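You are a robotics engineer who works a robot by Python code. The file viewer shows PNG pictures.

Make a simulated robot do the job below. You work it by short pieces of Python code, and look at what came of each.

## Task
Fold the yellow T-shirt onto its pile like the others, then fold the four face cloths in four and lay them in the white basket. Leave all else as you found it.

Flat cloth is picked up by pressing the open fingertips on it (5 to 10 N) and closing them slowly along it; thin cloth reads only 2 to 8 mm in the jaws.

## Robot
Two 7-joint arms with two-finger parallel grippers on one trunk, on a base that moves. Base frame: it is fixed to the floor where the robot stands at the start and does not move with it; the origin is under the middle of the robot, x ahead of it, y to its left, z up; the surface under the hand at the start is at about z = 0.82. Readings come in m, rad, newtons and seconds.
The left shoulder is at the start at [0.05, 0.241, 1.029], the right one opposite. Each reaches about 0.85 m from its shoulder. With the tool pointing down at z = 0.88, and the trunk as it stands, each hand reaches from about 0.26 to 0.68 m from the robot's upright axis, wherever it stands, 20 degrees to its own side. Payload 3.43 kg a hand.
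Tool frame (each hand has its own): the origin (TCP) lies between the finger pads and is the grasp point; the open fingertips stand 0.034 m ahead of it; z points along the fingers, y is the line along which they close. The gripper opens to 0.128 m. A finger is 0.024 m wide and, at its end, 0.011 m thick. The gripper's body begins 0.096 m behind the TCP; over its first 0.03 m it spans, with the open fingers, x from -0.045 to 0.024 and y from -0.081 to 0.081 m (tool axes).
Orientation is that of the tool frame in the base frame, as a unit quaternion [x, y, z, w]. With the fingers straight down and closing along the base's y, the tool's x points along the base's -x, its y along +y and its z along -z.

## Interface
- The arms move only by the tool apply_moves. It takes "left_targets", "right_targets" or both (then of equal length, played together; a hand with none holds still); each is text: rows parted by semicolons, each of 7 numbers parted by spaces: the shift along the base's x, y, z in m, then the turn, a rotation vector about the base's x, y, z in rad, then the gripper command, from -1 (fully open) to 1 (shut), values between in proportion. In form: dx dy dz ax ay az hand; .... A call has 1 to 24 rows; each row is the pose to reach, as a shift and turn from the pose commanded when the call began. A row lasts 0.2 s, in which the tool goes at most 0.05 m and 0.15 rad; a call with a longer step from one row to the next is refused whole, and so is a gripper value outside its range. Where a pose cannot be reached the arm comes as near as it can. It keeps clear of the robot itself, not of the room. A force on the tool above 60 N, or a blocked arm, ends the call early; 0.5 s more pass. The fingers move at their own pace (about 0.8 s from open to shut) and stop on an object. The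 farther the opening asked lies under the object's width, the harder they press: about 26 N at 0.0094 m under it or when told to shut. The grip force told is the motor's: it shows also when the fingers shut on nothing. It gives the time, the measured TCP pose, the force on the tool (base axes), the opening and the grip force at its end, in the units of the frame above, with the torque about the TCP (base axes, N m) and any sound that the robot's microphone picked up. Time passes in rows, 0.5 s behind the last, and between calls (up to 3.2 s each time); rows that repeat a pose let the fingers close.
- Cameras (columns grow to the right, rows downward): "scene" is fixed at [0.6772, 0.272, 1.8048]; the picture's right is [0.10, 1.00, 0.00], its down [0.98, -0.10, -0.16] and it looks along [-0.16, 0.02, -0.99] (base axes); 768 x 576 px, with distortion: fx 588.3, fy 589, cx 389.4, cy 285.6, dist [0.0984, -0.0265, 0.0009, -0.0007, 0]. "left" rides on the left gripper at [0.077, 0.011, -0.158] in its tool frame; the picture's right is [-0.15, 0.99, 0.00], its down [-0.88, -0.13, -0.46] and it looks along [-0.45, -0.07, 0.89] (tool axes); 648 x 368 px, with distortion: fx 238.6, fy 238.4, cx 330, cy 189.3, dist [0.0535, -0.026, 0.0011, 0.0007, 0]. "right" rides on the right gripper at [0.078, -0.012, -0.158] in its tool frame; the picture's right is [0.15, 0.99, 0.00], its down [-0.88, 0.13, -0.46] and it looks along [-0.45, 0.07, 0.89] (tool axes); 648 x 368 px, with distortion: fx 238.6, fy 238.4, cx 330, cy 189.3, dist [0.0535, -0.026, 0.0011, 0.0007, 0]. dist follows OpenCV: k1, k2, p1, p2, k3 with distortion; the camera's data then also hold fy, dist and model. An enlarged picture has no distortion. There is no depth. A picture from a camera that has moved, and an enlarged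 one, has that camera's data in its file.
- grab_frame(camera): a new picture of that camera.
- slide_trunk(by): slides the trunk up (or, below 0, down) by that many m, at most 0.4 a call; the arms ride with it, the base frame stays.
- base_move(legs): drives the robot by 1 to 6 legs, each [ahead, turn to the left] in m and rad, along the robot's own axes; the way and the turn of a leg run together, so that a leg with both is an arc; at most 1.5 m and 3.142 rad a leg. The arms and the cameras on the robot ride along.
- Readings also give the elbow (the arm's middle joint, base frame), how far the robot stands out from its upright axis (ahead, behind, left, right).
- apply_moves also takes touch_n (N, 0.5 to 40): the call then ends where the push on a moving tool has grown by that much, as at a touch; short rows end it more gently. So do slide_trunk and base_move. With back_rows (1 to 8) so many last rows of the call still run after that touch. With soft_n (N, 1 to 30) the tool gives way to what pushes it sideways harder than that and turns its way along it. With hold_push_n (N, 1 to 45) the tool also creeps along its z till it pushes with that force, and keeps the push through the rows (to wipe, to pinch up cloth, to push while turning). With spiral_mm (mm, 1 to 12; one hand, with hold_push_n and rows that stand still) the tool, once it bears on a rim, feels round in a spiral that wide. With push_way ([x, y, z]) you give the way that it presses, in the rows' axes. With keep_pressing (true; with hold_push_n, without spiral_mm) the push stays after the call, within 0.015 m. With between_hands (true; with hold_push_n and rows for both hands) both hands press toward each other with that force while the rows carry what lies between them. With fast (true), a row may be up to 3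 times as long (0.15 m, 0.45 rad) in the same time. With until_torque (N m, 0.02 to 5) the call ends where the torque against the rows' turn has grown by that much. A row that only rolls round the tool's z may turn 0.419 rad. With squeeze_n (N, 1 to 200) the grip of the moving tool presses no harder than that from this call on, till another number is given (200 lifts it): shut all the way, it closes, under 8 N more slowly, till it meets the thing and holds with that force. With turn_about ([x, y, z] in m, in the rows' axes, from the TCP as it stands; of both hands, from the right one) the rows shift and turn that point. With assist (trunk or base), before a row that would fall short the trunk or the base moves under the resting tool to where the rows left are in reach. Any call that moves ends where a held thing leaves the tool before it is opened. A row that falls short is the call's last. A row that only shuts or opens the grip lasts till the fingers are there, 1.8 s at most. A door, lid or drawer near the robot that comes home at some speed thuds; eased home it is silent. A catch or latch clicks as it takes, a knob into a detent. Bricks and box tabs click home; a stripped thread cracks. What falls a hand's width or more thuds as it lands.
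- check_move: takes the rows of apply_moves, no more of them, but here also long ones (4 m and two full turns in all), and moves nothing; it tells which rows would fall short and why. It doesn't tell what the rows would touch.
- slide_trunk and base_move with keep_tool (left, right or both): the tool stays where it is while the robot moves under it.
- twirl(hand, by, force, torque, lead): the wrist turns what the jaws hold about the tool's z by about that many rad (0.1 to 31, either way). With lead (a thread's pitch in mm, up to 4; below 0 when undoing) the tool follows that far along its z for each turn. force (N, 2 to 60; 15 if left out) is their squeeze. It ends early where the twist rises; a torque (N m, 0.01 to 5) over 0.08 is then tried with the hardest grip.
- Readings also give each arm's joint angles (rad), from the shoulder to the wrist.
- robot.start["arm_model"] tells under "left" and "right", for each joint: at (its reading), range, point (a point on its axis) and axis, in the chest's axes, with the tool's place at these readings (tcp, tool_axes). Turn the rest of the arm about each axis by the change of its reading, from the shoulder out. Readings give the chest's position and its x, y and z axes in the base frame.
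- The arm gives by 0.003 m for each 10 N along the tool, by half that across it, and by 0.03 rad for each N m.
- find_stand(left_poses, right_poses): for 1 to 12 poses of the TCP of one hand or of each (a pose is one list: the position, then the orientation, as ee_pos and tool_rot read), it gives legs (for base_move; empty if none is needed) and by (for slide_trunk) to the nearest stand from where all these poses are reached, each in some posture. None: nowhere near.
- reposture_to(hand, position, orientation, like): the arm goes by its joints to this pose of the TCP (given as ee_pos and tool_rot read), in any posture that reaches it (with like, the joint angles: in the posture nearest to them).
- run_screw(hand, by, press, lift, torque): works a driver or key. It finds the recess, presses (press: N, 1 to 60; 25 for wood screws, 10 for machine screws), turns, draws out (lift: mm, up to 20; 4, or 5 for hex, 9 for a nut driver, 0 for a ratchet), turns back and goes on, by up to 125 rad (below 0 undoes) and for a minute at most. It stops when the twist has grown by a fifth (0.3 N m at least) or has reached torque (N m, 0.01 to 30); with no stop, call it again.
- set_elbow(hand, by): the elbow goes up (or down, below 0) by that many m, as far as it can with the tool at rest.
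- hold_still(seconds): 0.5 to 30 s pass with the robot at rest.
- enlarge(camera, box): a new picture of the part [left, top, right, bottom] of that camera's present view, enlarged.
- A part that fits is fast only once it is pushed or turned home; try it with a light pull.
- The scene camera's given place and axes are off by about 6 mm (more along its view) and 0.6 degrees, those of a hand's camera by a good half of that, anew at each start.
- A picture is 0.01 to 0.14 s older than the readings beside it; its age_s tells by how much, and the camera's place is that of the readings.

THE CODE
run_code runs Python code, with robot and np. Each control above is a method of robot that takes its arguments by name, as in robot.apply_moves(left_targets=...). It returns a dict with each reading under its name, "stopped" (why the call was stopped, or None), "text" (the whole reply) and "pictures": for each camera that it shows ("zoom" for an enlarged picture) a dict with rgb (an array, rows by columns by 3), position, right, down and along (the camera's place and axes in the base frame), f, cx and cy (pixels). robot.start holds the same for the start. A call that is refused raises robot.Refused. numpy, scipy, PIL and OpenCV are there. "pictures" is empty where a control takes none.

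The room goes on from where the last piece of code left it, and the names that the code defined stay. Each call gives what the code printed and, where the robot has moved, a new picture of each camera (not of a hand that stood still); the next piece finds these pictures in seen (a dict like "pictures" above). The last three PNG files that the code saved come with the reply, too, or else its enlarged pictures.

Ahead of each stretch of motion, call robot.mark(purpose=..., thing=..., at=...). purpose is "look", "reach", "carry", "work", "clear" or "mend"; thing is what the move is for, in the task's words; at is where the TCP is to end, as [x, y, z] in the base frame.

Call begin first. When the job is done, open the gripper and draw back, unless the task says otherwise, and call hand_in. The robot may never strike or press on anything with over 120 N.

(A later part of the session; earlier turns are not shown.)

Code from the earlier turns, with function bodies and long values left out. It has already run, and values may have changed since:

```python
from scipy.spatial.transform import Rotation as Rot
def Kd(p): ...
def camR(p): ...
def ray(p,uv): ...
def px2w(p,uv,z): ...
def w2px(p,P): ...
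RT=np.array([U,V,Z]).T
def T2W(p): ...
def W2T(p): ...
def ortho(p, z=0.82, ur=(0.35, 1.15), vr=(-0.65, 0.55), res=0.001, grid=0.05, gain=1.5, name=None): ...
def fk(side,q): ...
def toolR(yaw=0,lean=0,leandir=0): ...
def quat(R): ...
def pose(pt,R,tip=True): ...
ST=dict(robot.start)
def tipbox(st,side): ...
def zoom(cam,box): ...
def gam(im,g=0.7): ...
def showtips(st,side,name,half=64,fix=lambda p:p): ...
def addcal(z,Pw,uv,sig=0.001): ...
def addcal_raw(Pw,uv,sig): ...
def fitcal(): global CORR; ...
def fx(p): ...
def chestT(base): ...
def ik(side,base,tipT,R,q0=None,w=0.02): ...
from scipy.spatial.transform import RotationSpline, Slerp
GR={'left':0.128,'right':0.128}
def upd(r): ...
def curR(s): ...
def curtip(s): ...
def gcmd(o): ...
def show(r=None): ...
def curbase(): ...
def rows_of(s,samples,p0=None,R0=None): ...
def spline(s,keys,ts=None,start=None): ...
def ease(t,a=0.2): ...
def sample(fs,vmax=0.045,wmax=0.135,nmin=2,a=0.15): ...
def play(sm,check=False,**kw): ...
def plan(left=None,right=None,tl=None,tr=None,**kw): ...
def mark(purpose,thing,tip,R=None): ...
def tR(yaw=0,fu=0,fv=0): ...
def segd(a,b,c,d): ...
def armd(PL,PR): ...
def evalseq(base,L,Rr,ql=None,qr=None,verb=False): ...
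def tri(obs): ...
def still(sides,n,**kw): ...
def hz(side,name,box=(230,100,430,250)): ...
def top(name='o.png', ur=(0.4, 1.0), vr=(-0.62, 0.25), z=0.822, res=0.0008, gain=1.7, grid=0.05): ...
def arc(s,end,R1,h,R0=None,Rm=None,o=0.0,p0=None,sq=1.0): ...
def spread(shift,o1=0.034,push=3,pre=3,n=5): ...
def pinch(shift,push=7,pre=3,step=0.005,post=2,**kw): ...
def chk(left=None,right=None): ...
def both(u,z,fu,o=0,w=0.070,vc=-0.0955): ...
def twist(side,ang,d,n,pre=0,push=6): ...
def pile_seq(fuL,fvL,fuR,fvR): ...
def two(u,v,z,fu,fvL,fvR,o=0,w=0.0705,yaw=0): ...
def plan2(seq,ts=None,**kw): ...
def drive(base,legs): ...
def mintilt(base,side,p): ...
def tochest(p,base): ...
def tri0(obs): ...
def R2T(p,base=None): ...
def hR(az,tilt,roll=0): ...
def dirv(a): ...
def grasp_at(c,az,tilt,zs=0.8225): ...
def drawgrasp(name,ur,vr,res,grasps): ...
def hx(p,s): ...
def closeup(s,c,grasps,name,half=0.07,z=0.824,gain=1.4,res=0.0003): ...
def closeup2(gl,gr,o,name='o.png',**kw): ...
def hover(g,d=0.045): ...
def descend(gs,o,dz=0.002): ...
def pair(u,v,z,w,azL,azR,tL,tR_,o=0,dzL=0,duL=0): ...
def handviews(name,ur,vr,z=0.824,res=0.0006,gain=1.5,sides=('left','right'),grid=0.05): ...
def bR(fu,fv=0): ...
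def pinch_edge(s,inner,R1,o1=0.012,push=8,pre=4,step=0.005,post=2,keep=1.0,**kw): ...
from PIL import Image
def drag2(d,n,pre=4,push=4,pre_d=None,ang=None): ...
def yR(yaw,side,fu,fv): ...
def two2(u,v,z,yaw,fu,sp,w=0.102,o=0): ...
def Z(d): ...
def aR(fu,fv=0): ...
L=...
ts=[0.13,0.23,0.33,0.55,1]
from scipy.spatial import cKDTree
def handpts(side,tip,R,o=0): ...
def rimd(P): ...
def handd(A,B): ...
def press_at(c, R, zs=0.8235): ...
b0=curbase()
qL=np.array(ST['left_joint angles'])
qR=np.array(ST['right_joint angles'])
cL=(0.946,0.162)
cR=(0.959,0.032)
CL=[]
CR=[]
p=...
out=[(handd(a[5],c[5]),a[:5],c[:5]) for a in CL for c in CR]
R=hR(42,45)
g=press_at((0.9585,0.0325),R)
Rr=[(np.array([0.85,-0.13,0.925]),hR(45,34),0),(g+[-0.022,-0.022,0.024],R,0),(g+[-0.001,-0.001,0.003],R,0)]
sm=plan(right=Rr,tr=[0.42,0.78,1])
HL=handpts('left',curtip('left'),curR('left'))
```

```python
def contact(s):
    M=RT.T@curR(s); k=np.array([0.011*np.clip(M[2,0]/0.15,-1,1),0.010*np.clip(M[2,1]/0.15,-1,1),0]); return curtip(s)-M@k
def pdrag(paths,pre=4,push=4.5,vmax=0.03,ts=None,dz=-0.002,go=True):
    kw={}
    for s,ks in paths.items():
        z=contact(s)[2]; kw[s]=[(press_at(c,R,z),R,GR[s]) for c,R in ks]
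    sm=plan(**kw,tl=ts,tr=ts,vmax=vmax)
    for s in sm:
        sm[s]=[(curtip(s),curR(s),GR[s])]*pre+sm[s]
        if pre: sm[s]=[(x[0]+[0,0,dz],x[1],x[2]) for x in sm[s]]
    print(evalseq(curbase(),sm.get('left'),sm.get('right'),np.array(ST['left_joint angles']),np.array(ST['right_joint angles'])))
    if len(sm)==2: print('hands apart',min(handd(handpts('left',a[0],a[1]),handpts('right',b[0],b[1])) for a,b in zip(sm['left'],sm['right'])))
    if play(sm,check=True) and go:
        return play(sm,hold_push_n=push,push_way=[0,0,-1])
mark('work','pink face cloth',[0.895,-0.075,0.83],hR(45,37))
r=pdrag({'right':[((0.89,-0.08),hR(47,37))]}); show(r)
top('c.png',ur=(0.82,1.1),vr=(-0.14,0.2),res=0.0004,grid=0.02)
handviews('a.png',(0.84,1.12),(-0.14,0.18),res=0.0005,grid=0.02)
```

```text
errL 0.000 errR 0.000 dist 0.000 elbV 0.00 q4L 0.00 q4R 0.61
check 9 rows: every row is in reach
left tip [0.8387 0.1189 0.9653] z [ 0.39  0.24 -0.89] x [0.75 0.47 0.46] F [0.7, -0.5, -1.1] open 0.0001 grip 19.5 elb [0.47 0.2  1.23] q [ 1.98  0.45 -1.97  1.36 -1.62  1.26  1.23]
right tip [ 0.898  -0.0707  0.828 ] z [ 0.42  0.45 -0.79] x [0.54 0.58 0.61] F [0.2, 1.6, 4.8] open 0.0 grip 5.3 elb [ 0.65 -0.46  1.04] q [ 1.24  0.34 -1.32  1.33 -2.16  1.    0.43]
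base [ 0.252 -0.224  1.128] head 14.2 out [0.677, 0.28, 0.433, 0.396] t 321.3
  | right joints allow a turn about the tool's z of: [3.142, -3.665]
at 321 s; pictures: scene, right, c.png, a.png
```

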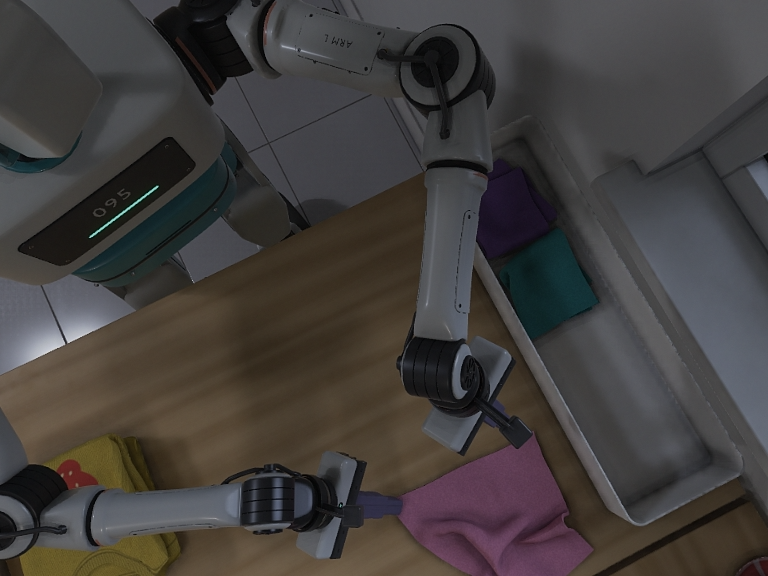

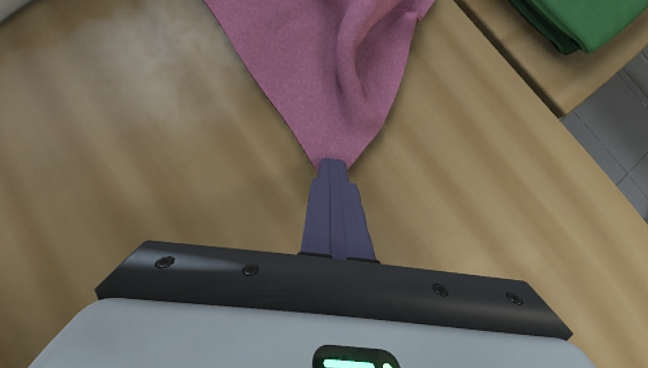

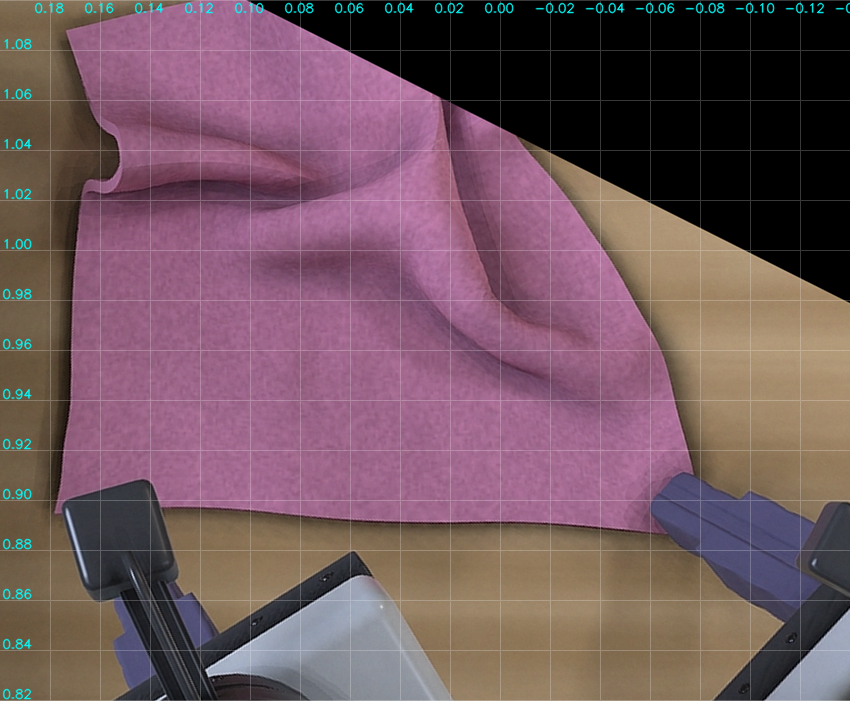

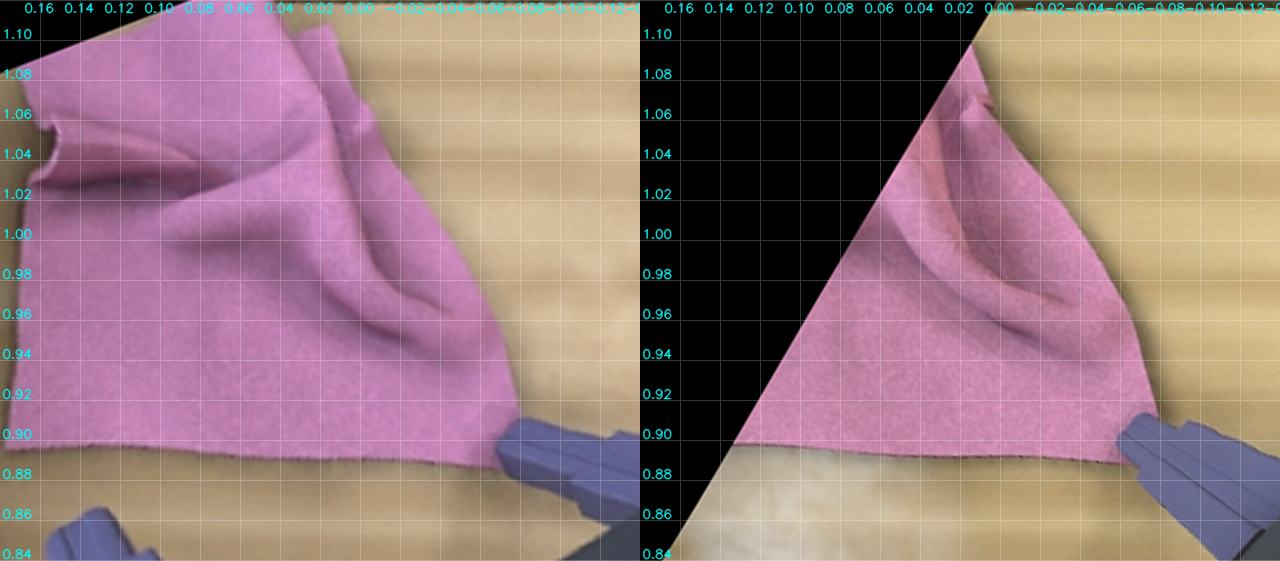

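```python
zl=zoom('left',(95,135,235,275)); Image.fromarray(np.array(Image.fromarray(gam(zl['rgb'],0.55)).resize((1296,744)))).save('a.png')
ortho(hx(zl,'left'),z=0.83,ur=(0.6,0.8),vr=(0.22,0.40),res=0.00025,gain=2.2,name='b.png',grid=0.02)
```

```text
at 321 s; pictures: a.png, b.png
```

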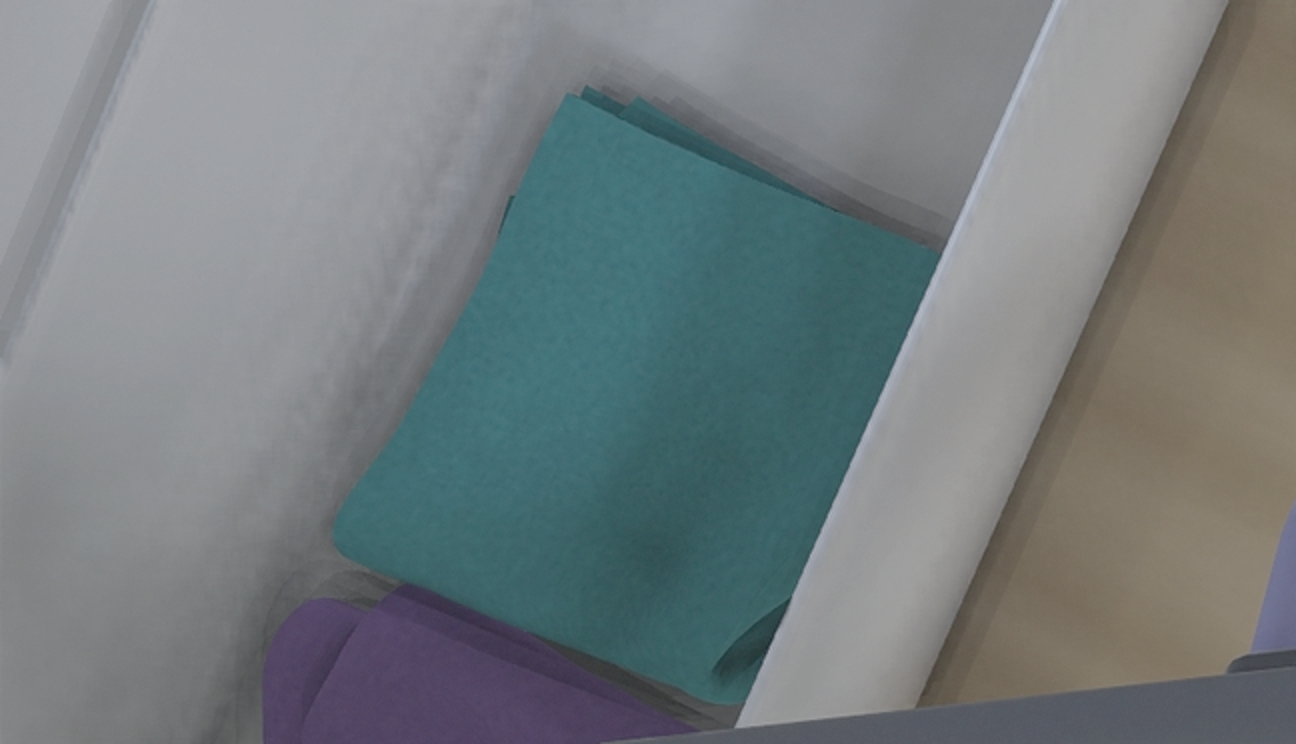

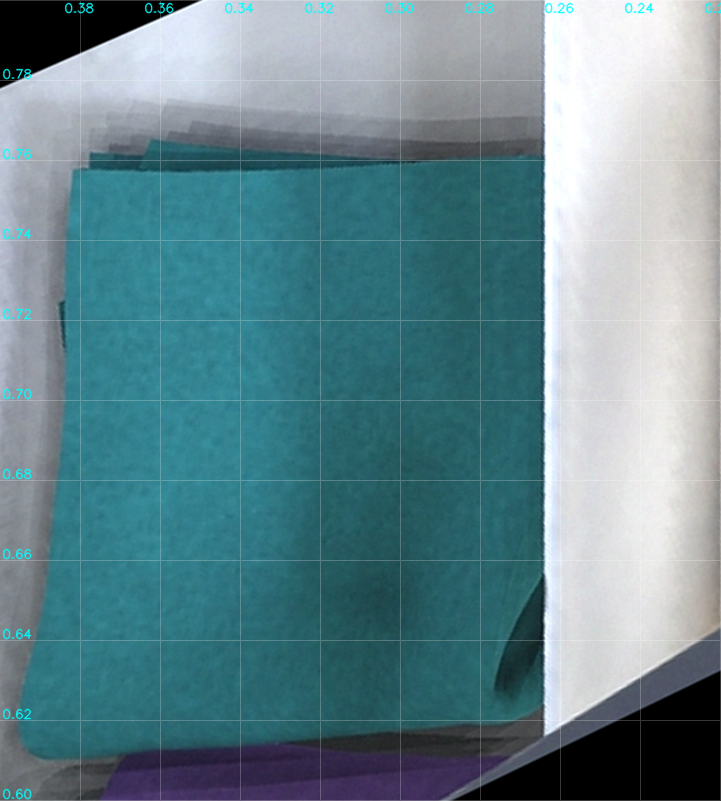

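```python
R=hR(30,28); g=press_at((0.905,0.143),R)
L=[(g+[-0.012,-0.006,0.035],R,0),(g+[0,0,0.002],R,0)]
sm=plan(left=L,vmax=0.035)
HR=handpts('right',curtip('right'),curR('right'))
print(min(handd(HR,handpts('left',x[0],x[1])) for x in sm['left']), min(rimd(handpts('left',x[0],x[1])) for x in sm['left']))
if play(sm,check=True):
    mark('reach','pink face cloth',g,R)
    r=play(sm); show(r)
    cl=contact('left'); cr=contact('right'); D=np.linalg.norm((cl-cr)[:2]); print(cl,cr,D)
    def pr(u,v,yaw,w=D/2-0.001):
        d=np.array([-np.sin(np.radians(yaw)),np.cos(np.radians(yaw))])*w; return np.array([u,v])+d,np.array([u,v])-d
    a=pr(0.815,-0.06,14); b=pr(0.725,-0.125,5); c=pr(0.64,-0.15,-6)
    paths={'left':[(a[0],hR(12,27)),(b[0],hR(0,25)),(c[0],hR(-8,20))],'right':[(a[1],hR(48,29)),(b[1],hR(48,20)),(c[1],hR(48,11))]}
    pdrag(paths,pre=3,ts=[0.37,0.70,1],dz=0,go=False)
```

```text
0.08296871999093951 0.027735297378185725
check 6 rows: every row is in reach
left tip [0.9155 0.1489 0.8295] z [ 0.4   0.23 -0.89] x [0.77 0.44 0.46] F [-0.2, 0.5, 0.0] open 0.0001 grip 19.1 elb [0.52 0.16 1.14] q [ 1.63  0.27 -1.98  0.87 -1.68  1.01  1.  ]
right tip [ 0.8968 -0.0712  0.829 ] z [ 0.41  0.45 -0.79] x [0.54 0.58 0.61] F [0.2, 0.9, 4.6] open 0.0 grip 5.5 elb [ 0.65 -0.46  1.04] q [ 1.24  0.34 -1.32  1.33 -2.16  1.01  0.43]
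base [ 0.252 -0.224  1.128] head 14.2 out [0.746, 0.28, 0.379, 0.396] t 323.1
  | left joints allow a turn about the tool's z of: [4.014, -1.92]
[0.90693257 0.1443172  0.82437987] [ 0.89097998 -0.0777852   0.82232577] 0.22267456561052187
errL 0.000 errR 0.000 dist 0.217 elbV 0.23 q4L 0.87 q4R 1.33
hands apart 0.07586190978865422
check 20 rows: every row is in reach
at 323 s; pictures: scene, left
```

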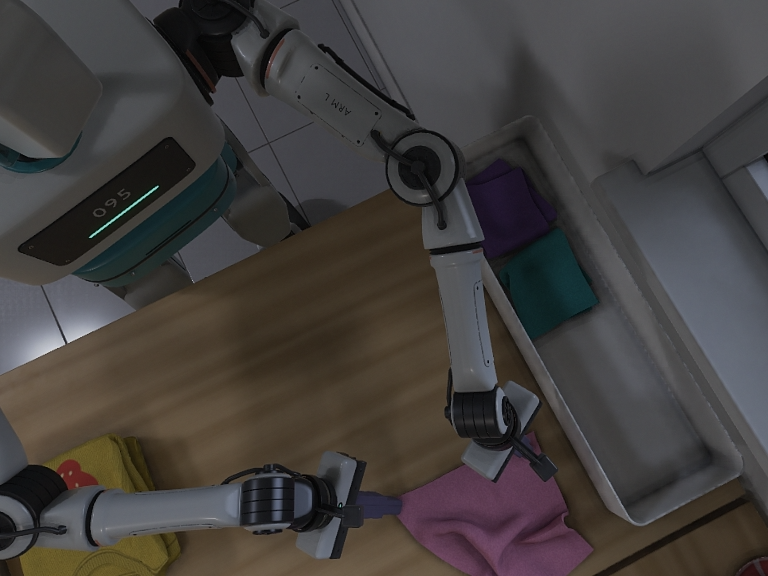

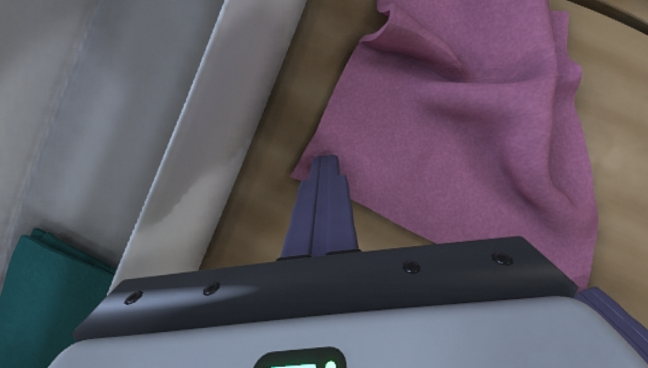

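```python
mark('work','pink face cloth',[c[0][0],c[0][1],0.83],hR(-8,20))
r=pdrag(paths,pre=3,ts=[0.37,0.70,1],dz=0); show(r)
top('c.png',ur=(0.56,0.98),vr=(-0.34,0.1),res=0.0005)
```

```text
errL 0.000 errR 0.000 dist 0.217 elbV 0.23 q4L 0.87 q4R 1.33
hands apart 0.07586190978865422
check 20 rows: every row is in reach
left tip [ 0.6623 -0.0395  0.8267] z [ 0.35 -0.05 -0.94] x [ 0.93 -0.13  0.35] F [1.2, -0.5, 3.5] open 0.0001 grip 19.5 elb [0.46 0.23 1.18] q [ 1.81  0.58 -2.    2.12 -1.92  1.08  1.27]
right tip [ 0.6358 -0.2524  0.824 ] z [ 0.13  0.14 -0.98] x [0.66 0.73 0.19] F [0.4, 1.5, 4.1] open 0.0 grip 5.8 elb [ 0.63 -0.59  1.05] q [ 1.21  0.76 -1.34  2.28 -1.94  1.6   0.87]
base [ 0.252 -0.224  1.128] head 14.2 out [0.46, 0.28, 0.462, 0.505] t 327.6
  | left joints allow a turn about the tool's z of: [4.538, -1.92]
  | right joints allow a turn about the tool's z of: [2.269, -4.014]
at 328 s; pictures: scene, right, left, c.png
```

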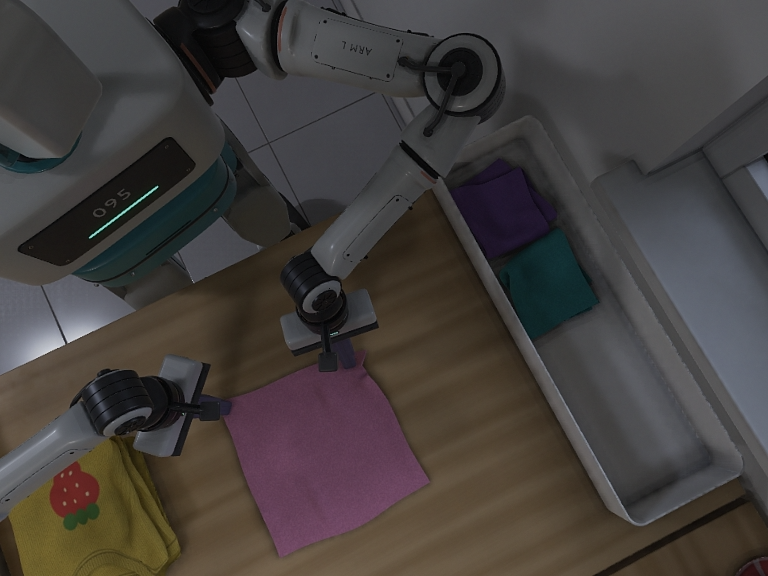

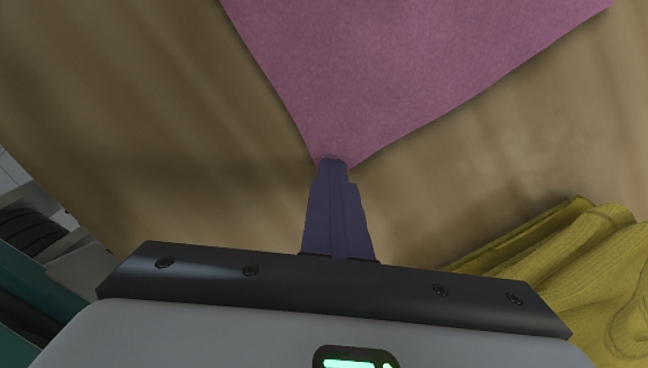

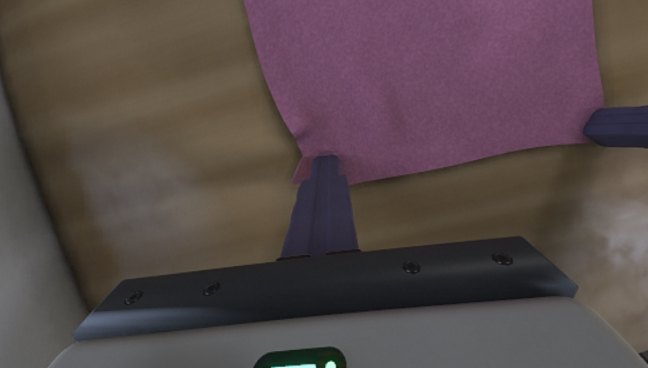

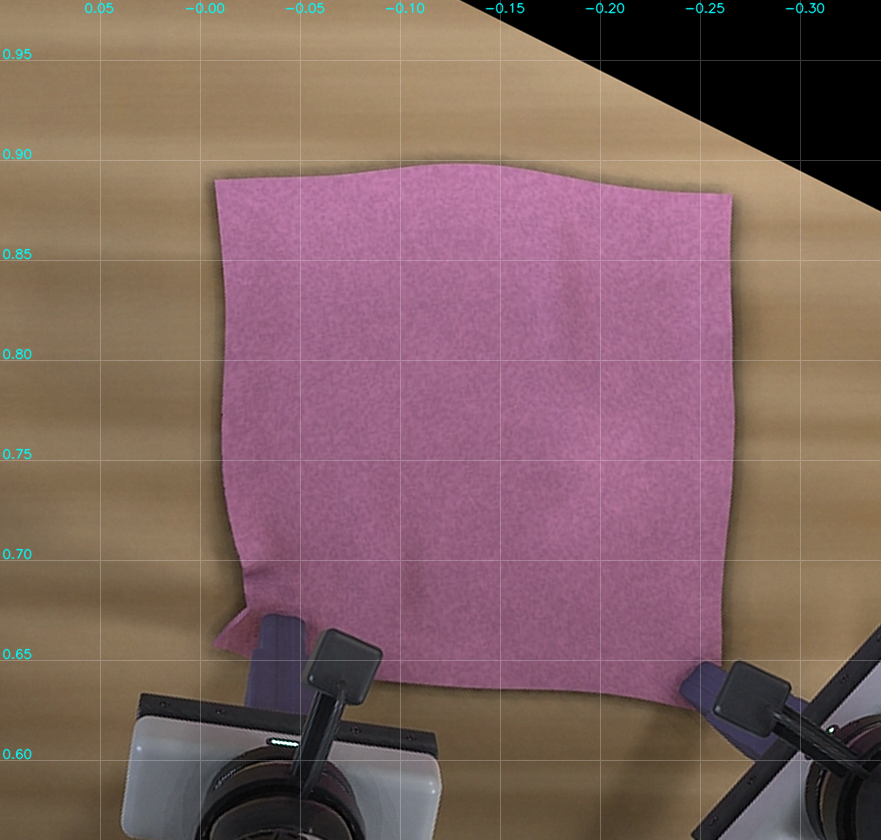

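```python
pL=curtip('left'); RL=curR('left'); pR=curtip('right'); RR=curR('right')
gl=grasp_at((0.7615,-0.023),-91,12); gr=grasp_at((0.7548,-0.255),89,12)
L=[(pL+[0,0,0.02],RL,0),(gl[0]+[-0.008,0,0.035],gl[1],0.042),(gl[0]+[0,0,0.003],gl[1],0.042)]
Rr=[(pR+[0,0,0.02],RR,0),(gr[0]+[-0.008,0,0.035],gr[1],0.042),(gr[0]+[0,0,0.003],gr[1],0.042)]
ts=[0.12,0.80,1]
sm=plan(left=L,right=Rr,tl=ts,tr=ts)
print(evalseq(curbase(),sm['left'],sm['right'],np.array(ST['left_joint angles']),np.array(ST['right_joint angles'])))
if play(sm,check=True):
    mark('reach','pink face cloth',L[-1][0],L[-1][1])
    r=play(sm); show(r)
    top('c.png',ur=(0.58,0.94),vr=(-0.34,0.08),res=0.0005)
    handviews('a.png',(0.6,0.92),(-0.30,0.03),res=0.0005)
```

```text
errL 0.000 errR 0.000 dist 0.220 elbV 0.25 q4L 1.24 q4R 1.74
check 19 rows: every row is in reach
left tip [ 0.7606 -0.0313  0.8275] z [-0.   -0.2  -0.98] x [-0.02 -0.98  0.2 ] F [0.1, -0.4, 0.1] open 0.0418 grip 0.1 elb [0.51 0.18 1.14] q [ 1.63  0.35 -1.8   1.24 -1.28  1.28 -1.  ]
right tip [ 0.7547 -0.2453  0.8271] z [ 0.    0.2  -0.98] x [0.02 0.98 0.2 ] F [-0.9, -0.3, 0.2] open 0.0421 grip 0.1 elb [ 0.63 -0.57  1.06] q [ 1.27  0.71 -1.29  1.74 -1.72  1.5  -0.33]
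base [ 0.253 -0.225  1.13 ] head 14.2 out [0.617, 0.28, 0.4, 0.497] t 331.6
  | left joints allow a turn about the tool's z of: [1.92, -4.363]
  | right joints allow a turn about the tool's z of: [3.316, -2.618]
at 332 s; pictures: scene, right, left, c.png, a.png
```

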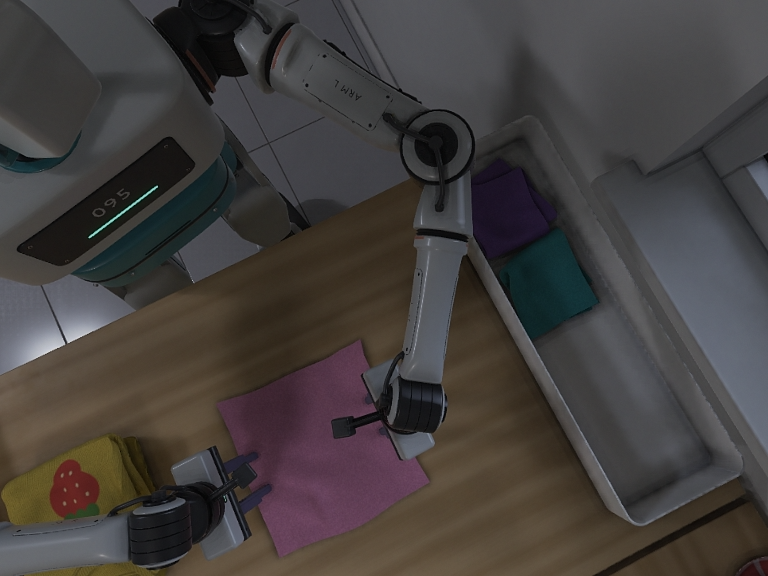

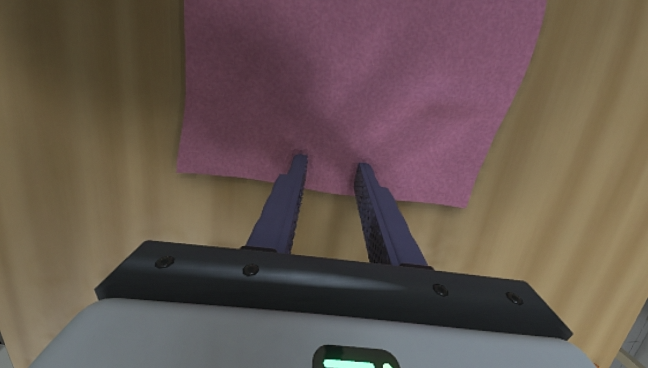

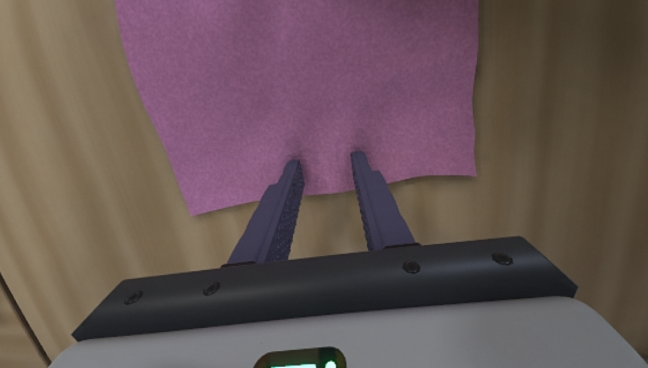

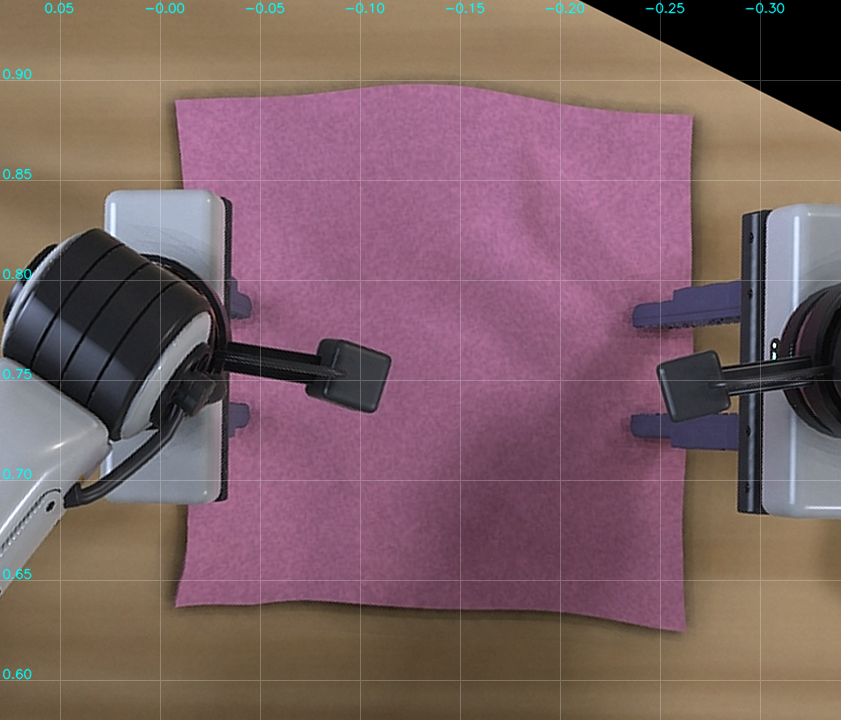

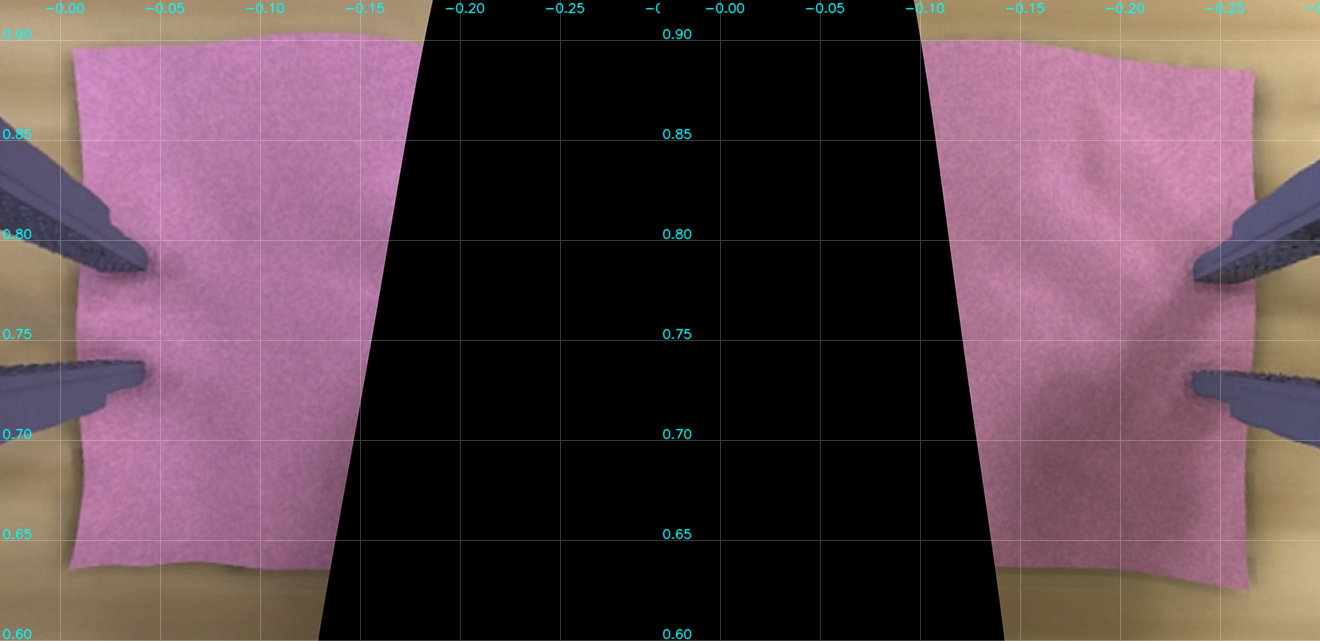

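```python
mark('reach','pink face cloth',curtip('left'),curR('left'))
r=pinch({'left':[0.001,0.001,0],'right':[-0.0005,-0.001,0]},push=9,push_way=[0,0,-1]); print(ST['left_opening'],ST['right_opening'],r['stopped'])
if ST['left_opening']>0.003 and ST['right_opening']>0.003:
    W=0.1045
    seq=[two2(0.765,-0.137,0.875,-4,2,16,w=0.106),two2(0.795,-0.13,0.942,-10,10,21,w=W),two2(0.818,-0.125,0.96,-14,16,22,w=W)]
    def along(u): return -0.125+(0.818-u)*np.tan(np.radians(14))*0.6
    lay=[two2(0.814,along(0.814),0.937,-14,16,22,w=W),two2(0.783,along(0.783),0.898,-14,16,22,w=W),two2(0.735,along(0.735),0.858,-14,16,20,w=W),two2(0.697,along(0.697),0.838,-14,15,18,w=W)]
    print(evalseq(curbase(),[a for a,b in seq+lay],[b for a,b in seq+lay],np.array(ST['left_joint angles']),np.array(ST['right_joint angles']),verb=True))
    sm=plan2(seq,vmax=0.03)
    if play(sm,check=True):
        mark('work','pink face cloth',lay[-1][0][0],lay[-1][0][1])
        r=play(sm); print(ST['left_opening'],ST['right_opening'],r['stopped'])
        sm=plan2(lay,vmax=0.022)
        if ST['left_opening']>0.003 and ST['right_opening']>0.003 and play(sm,check=True):
            r=play(sm)
show(r)
top('c.png',ur=(0.6,0.9),vr=(-0.30,0.08),res=0.0004)
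```

```text
0.0042 0.0047 None
[0.    0.    0.231 0.185 1.189 1.807] [ 1.66  0.38 -1.72  1.19 -1.21  1.34 -1.12] [ 1.31  0.76 -1.22  1.81 -1.68  1.5  -0.26]
[0.    0.    0.233 0.179 1.025 1.898] [ 1.71  0.36 -1.62  1.03 -1.15  1.38 -1.34] [ 1.4   0.78 -1.16  1.9  -1.73  1.51 -0.09]
[0.    0.    0.234 0.169 0.898 1.927] [ 1.7   0.32 -1.59  0.9  -1.14  1.37 -1.49] [ 1.44  0.75 -1.18  1.93 -1.84  1.53  0.04]
[0.    0.    0.234 0.176 0.951 1.957] [ 1.67  0.35 -1.6   0.95 -1.15  1.33 -1.48] [ 1.4   0.76 -1.2   1.96 -1.89  1.49  0.05]
[0.    0.    0.234 0.21  1.184 2.076] [ 1.62  0.48 -1.63  1.18 -1.2   1.22 -1.41] [ 1.32  0.78 -1.25  2.08 -1.98  1.46  0.16]
[0.    0.    0.231 0.245 1.474 2.202] [ 1.59  0.63 -1.69  1.47 -1.3   1.1  -1.28] [ 1.25  0.74 -1.32  2.2  -2.11  1.49  0.32]
[0.    0.    0.229 0.263 1.65  2.268] [ 1.59  0.72 -1.73  1.65 -1.38  1.06 -1.18] [ 1.21  0.68 -1.37  2.27 -2.16  1.55  0.43]
errL 0.000 errR 0.000 dist 0.229 elbV 0.26 q4L 0.90 q4R 1.81
check 7 rows: every row is in reach
0.0039 0.0041 None
check 10 rows: every row is in reach
left tip [ 0.7243 -0.0051  0.8387] z [ 0.17 -0.35 -0.92] x [-0.27 -0.92  0.3 ] F [-0.6, 0.3, 0.2] open 0.0039 grip 26.1 elb [0.44 0.26 1.13] q [ 1.59  0.72 -1.73  1.66 -1.39  1.07 -1.18]
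right tip [ 0.6733 -0.208   0.8384] z [ 0.31  0.23 -0.92] x [0.19 0.93 0.3 ] F [0.4, -0.5, 0.4] open 0.0041 grip 25.1 elb [ 0.64 -0.57  1.05] q [ 1.23  0.69 -1.38  2.27 -2.16  1.55  0.43]
base [ 0.252 -0.224  1.13 ] head 14.2 out [0.568, 0.28, 0.496, 0.485] t 340.1
  | left joints allow a turn about the tool's z of: [1.745, -4.538]
  | right joints allow a turn about the tool's z of: [2.967, -4.014]
at 340 s; pictures: scene, right, left, c.png
```

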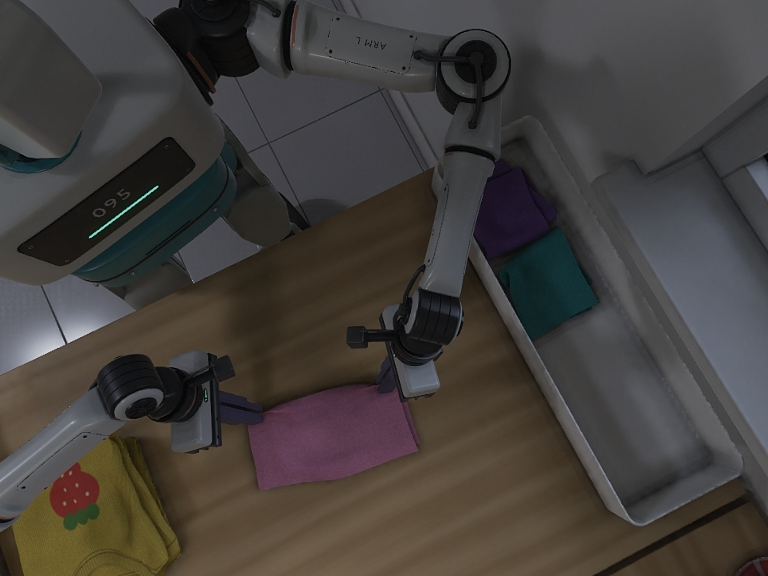

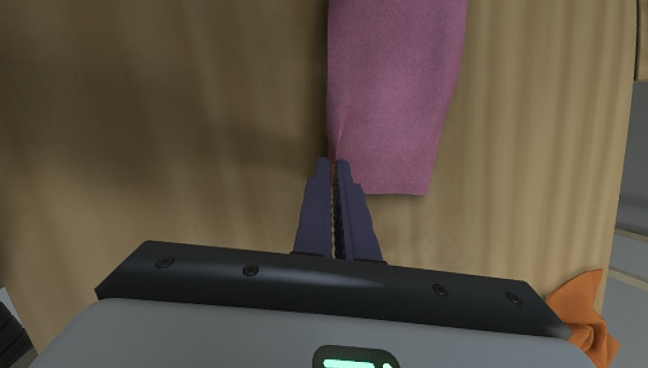

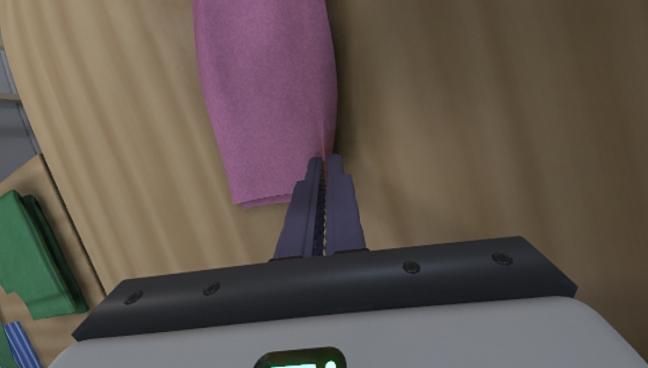

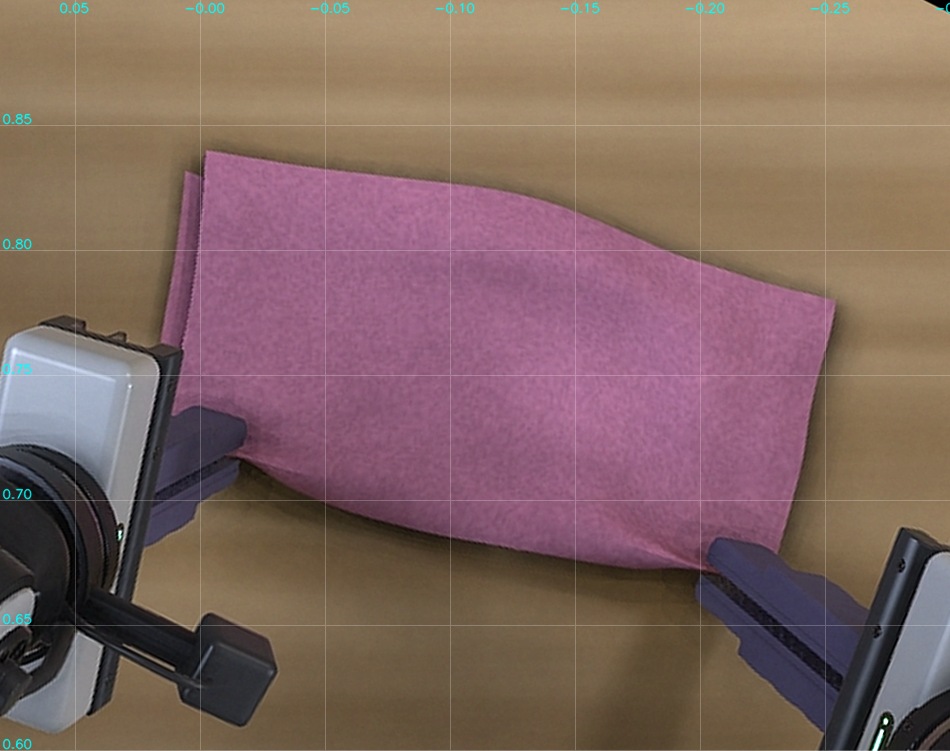

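```python
def fR(az,lean,fv=0):
    # camera toward az; the fingertips point along az by lean deg (below 0: back) and to its left by fv
    return Z(az)@tR(180,lean,fv)
b0=curbase(); qL=np.array(ST['left_joint angles']); qR=np.array(ST['right_joint angles'])
for ln,lf in [(25,-10),(28,-5),(30,0),(24,-6)]:
    A=(np.array([0.705,-0.111,0.826]),fR(-11,ln)); B=(np.array([0.797,-0.123,0.826]),fR(-11,lf))
    ql,e1,_,PL=ik('left',b0,*A,qL); qr,e2,_,PR=ik('right',b0,*B,qR)
    print(ln,lf,round(e1,4),round(e2,4),ql.round(2),qr.round(2),round(handd(handpts('left',*A,0.055),handpts('right',*B,0.055)),3),round(armd(PL,PR),3))
    chk(left=[(A[0]+[0,0,0.01],A[1],0.055)],right=[(B[0]+[0,0,0.01],B[1],0.055)])
```

```text
25 -10 0.0 0.0001 [ 1.31  0.42 -1.49  1.96 -2.19  1.44  1.11] [ 1.34  0.01 -1.15  0.78 -1.87  1.76  1.14] 0.069 0.113
every row is in reach
28 -5 0.0 0.0 [ 1.23  0.43 -1.44  2.01 -2.29  1.47  1.11] [ 1.32  0.06 -1.17  0.93 -1.92  1.74  1.24] 0.062 0.112
every row is in reach
30 0 0.0 0.0 [ 1.18  0.44 -1.41  2.04 -2.36  1.48  1.1 ] [ 1.3   0.09 -1.19  1.06 -1.98  1.74  1.32] 0.051 0.11
every row is in reach
24 -6 0.0 0.0 [ 1.33  0.41 -1.51  1.95 -2.16  1.43  1.11] [ 1.32  0.05 -1.17  0.9  -1.91  1.75  1.22] 0.052 0.11
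every row is in reach
at 340 s; pictures: scene
```

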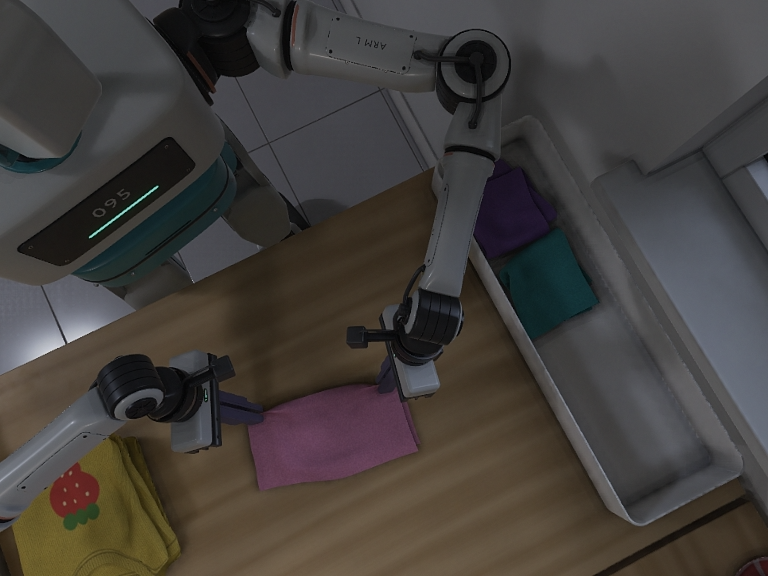

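```python
pL=curtip('left'); RL=curR('left'); pR=curtip('right'); RR=curR('right')
L=[(pL+[-0.004,0.001,0.0],RL,0.026),(pL+[-0.022,0.008,0.006],RL,0.026),(pL+[-0.028,0.006,0.035],RL,0.026),(np.array([0.685,-0.035,0.885]),Z(50)@yR(-14,'left',0,0)@np.eye(3),0.04),(np.array([0.698,-0.108,0.868]),fR(-11,25),0.056)]
L[3]=(L[3][0],Slerp([0,1],Rot.from_matrix(np.array([RL,L[4][1]])))(0.55).as_matrix(),0.04)
Rr=[(pR+[-0.004,0.0,0.0],RR,0.026),(pR+[-0.020,-0.002,0.006],yR(-14,'right',12,18),0.026),(pR+[-0.022,-0.006,0.035],yR(-14,'right',9,18),0.026),None,(np.array([0.797,-0.123,0.868]),fR(-11,-9),0.056)]
Rr[3]=(np.array([0.765,-0.175,0.885]),Slerp([0,1],Rot.from_matrix(np.array([Rr[2][1],Rr[4][1]])))(0.6).as_matrix(),0.04)
ts=[0.14,0.26,0.37,0.72,1]
sm=plan(left=L,right=Rr,tl=ts,tr=ts,a=0.1)
print(evalseq(curbase(),sm['left'],sm['right'],qL,qR), np.round([handd(handpts('left',*a),handpts('right',*b)) for a,b in zip(sm['left'],sm['right'])],3))
if play(sm,check=True):
    mark('reach','pink face cloth',L[-1][0],L[-1][1])
    r=play(sm); show(r)
    top('c.png',ur=(0.6,0.9),vr=(-0.30,0.08),res=0.0004)
    handviews('a.png',(0.62,0.88),(-0.28,0.05),res=0.0005,z=0.826)
```

```text
errL 0.000 errR 0.000 dist 0.120 elbV 0.29 q4L 1.65 q4R 0.82 [0.127 0.127 0.127 0.128 0.131 0.136 0.138 0.139 0.136 0.12  0.106 0.099
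 0.087 0.078 0.076 0.063 0.054 0.049 0.054 0.065 0.072 0.074 0.073]
check 23 rows: every row is in reach
left tip [ 0.6989 -0.1065  0.8679] z [ 0.41 -0.08 -0.91] x [ 0.89 -0.17  0.42] F [0.9, 0.2, -0.2] open 0.0563 grip 0.1 elb [0.5  0.2  1.16] q [ 1.7   0.42 -1.76  2.   -1.93  1.24  1.24]
right tip [ 0.7949 -0.121   0.8676] z [-0.16  0.02 -0.99] x [ 0.97 -0.19 -0.16] F [-0.1, -0.1, -0.7] open 0.0563 grip 0.0 elb [ 0.65 -0.36  1.1 ] q [ 1.44  0.03 -1.21  0.81 -1.77  1.8   1.19]
base [ 0.251 -0.224  1.129] head 14.2 out [0.679, 0.28, 0.41, 0.304] t 345.2
  | left joints allow a turn about the tool's z of: [4.363, -2.269]
  | right joints allow a turn about the tool's z of: [1.745, -4.189]
at 345 s; pictures: scene, right, left, c.png, a.png
```

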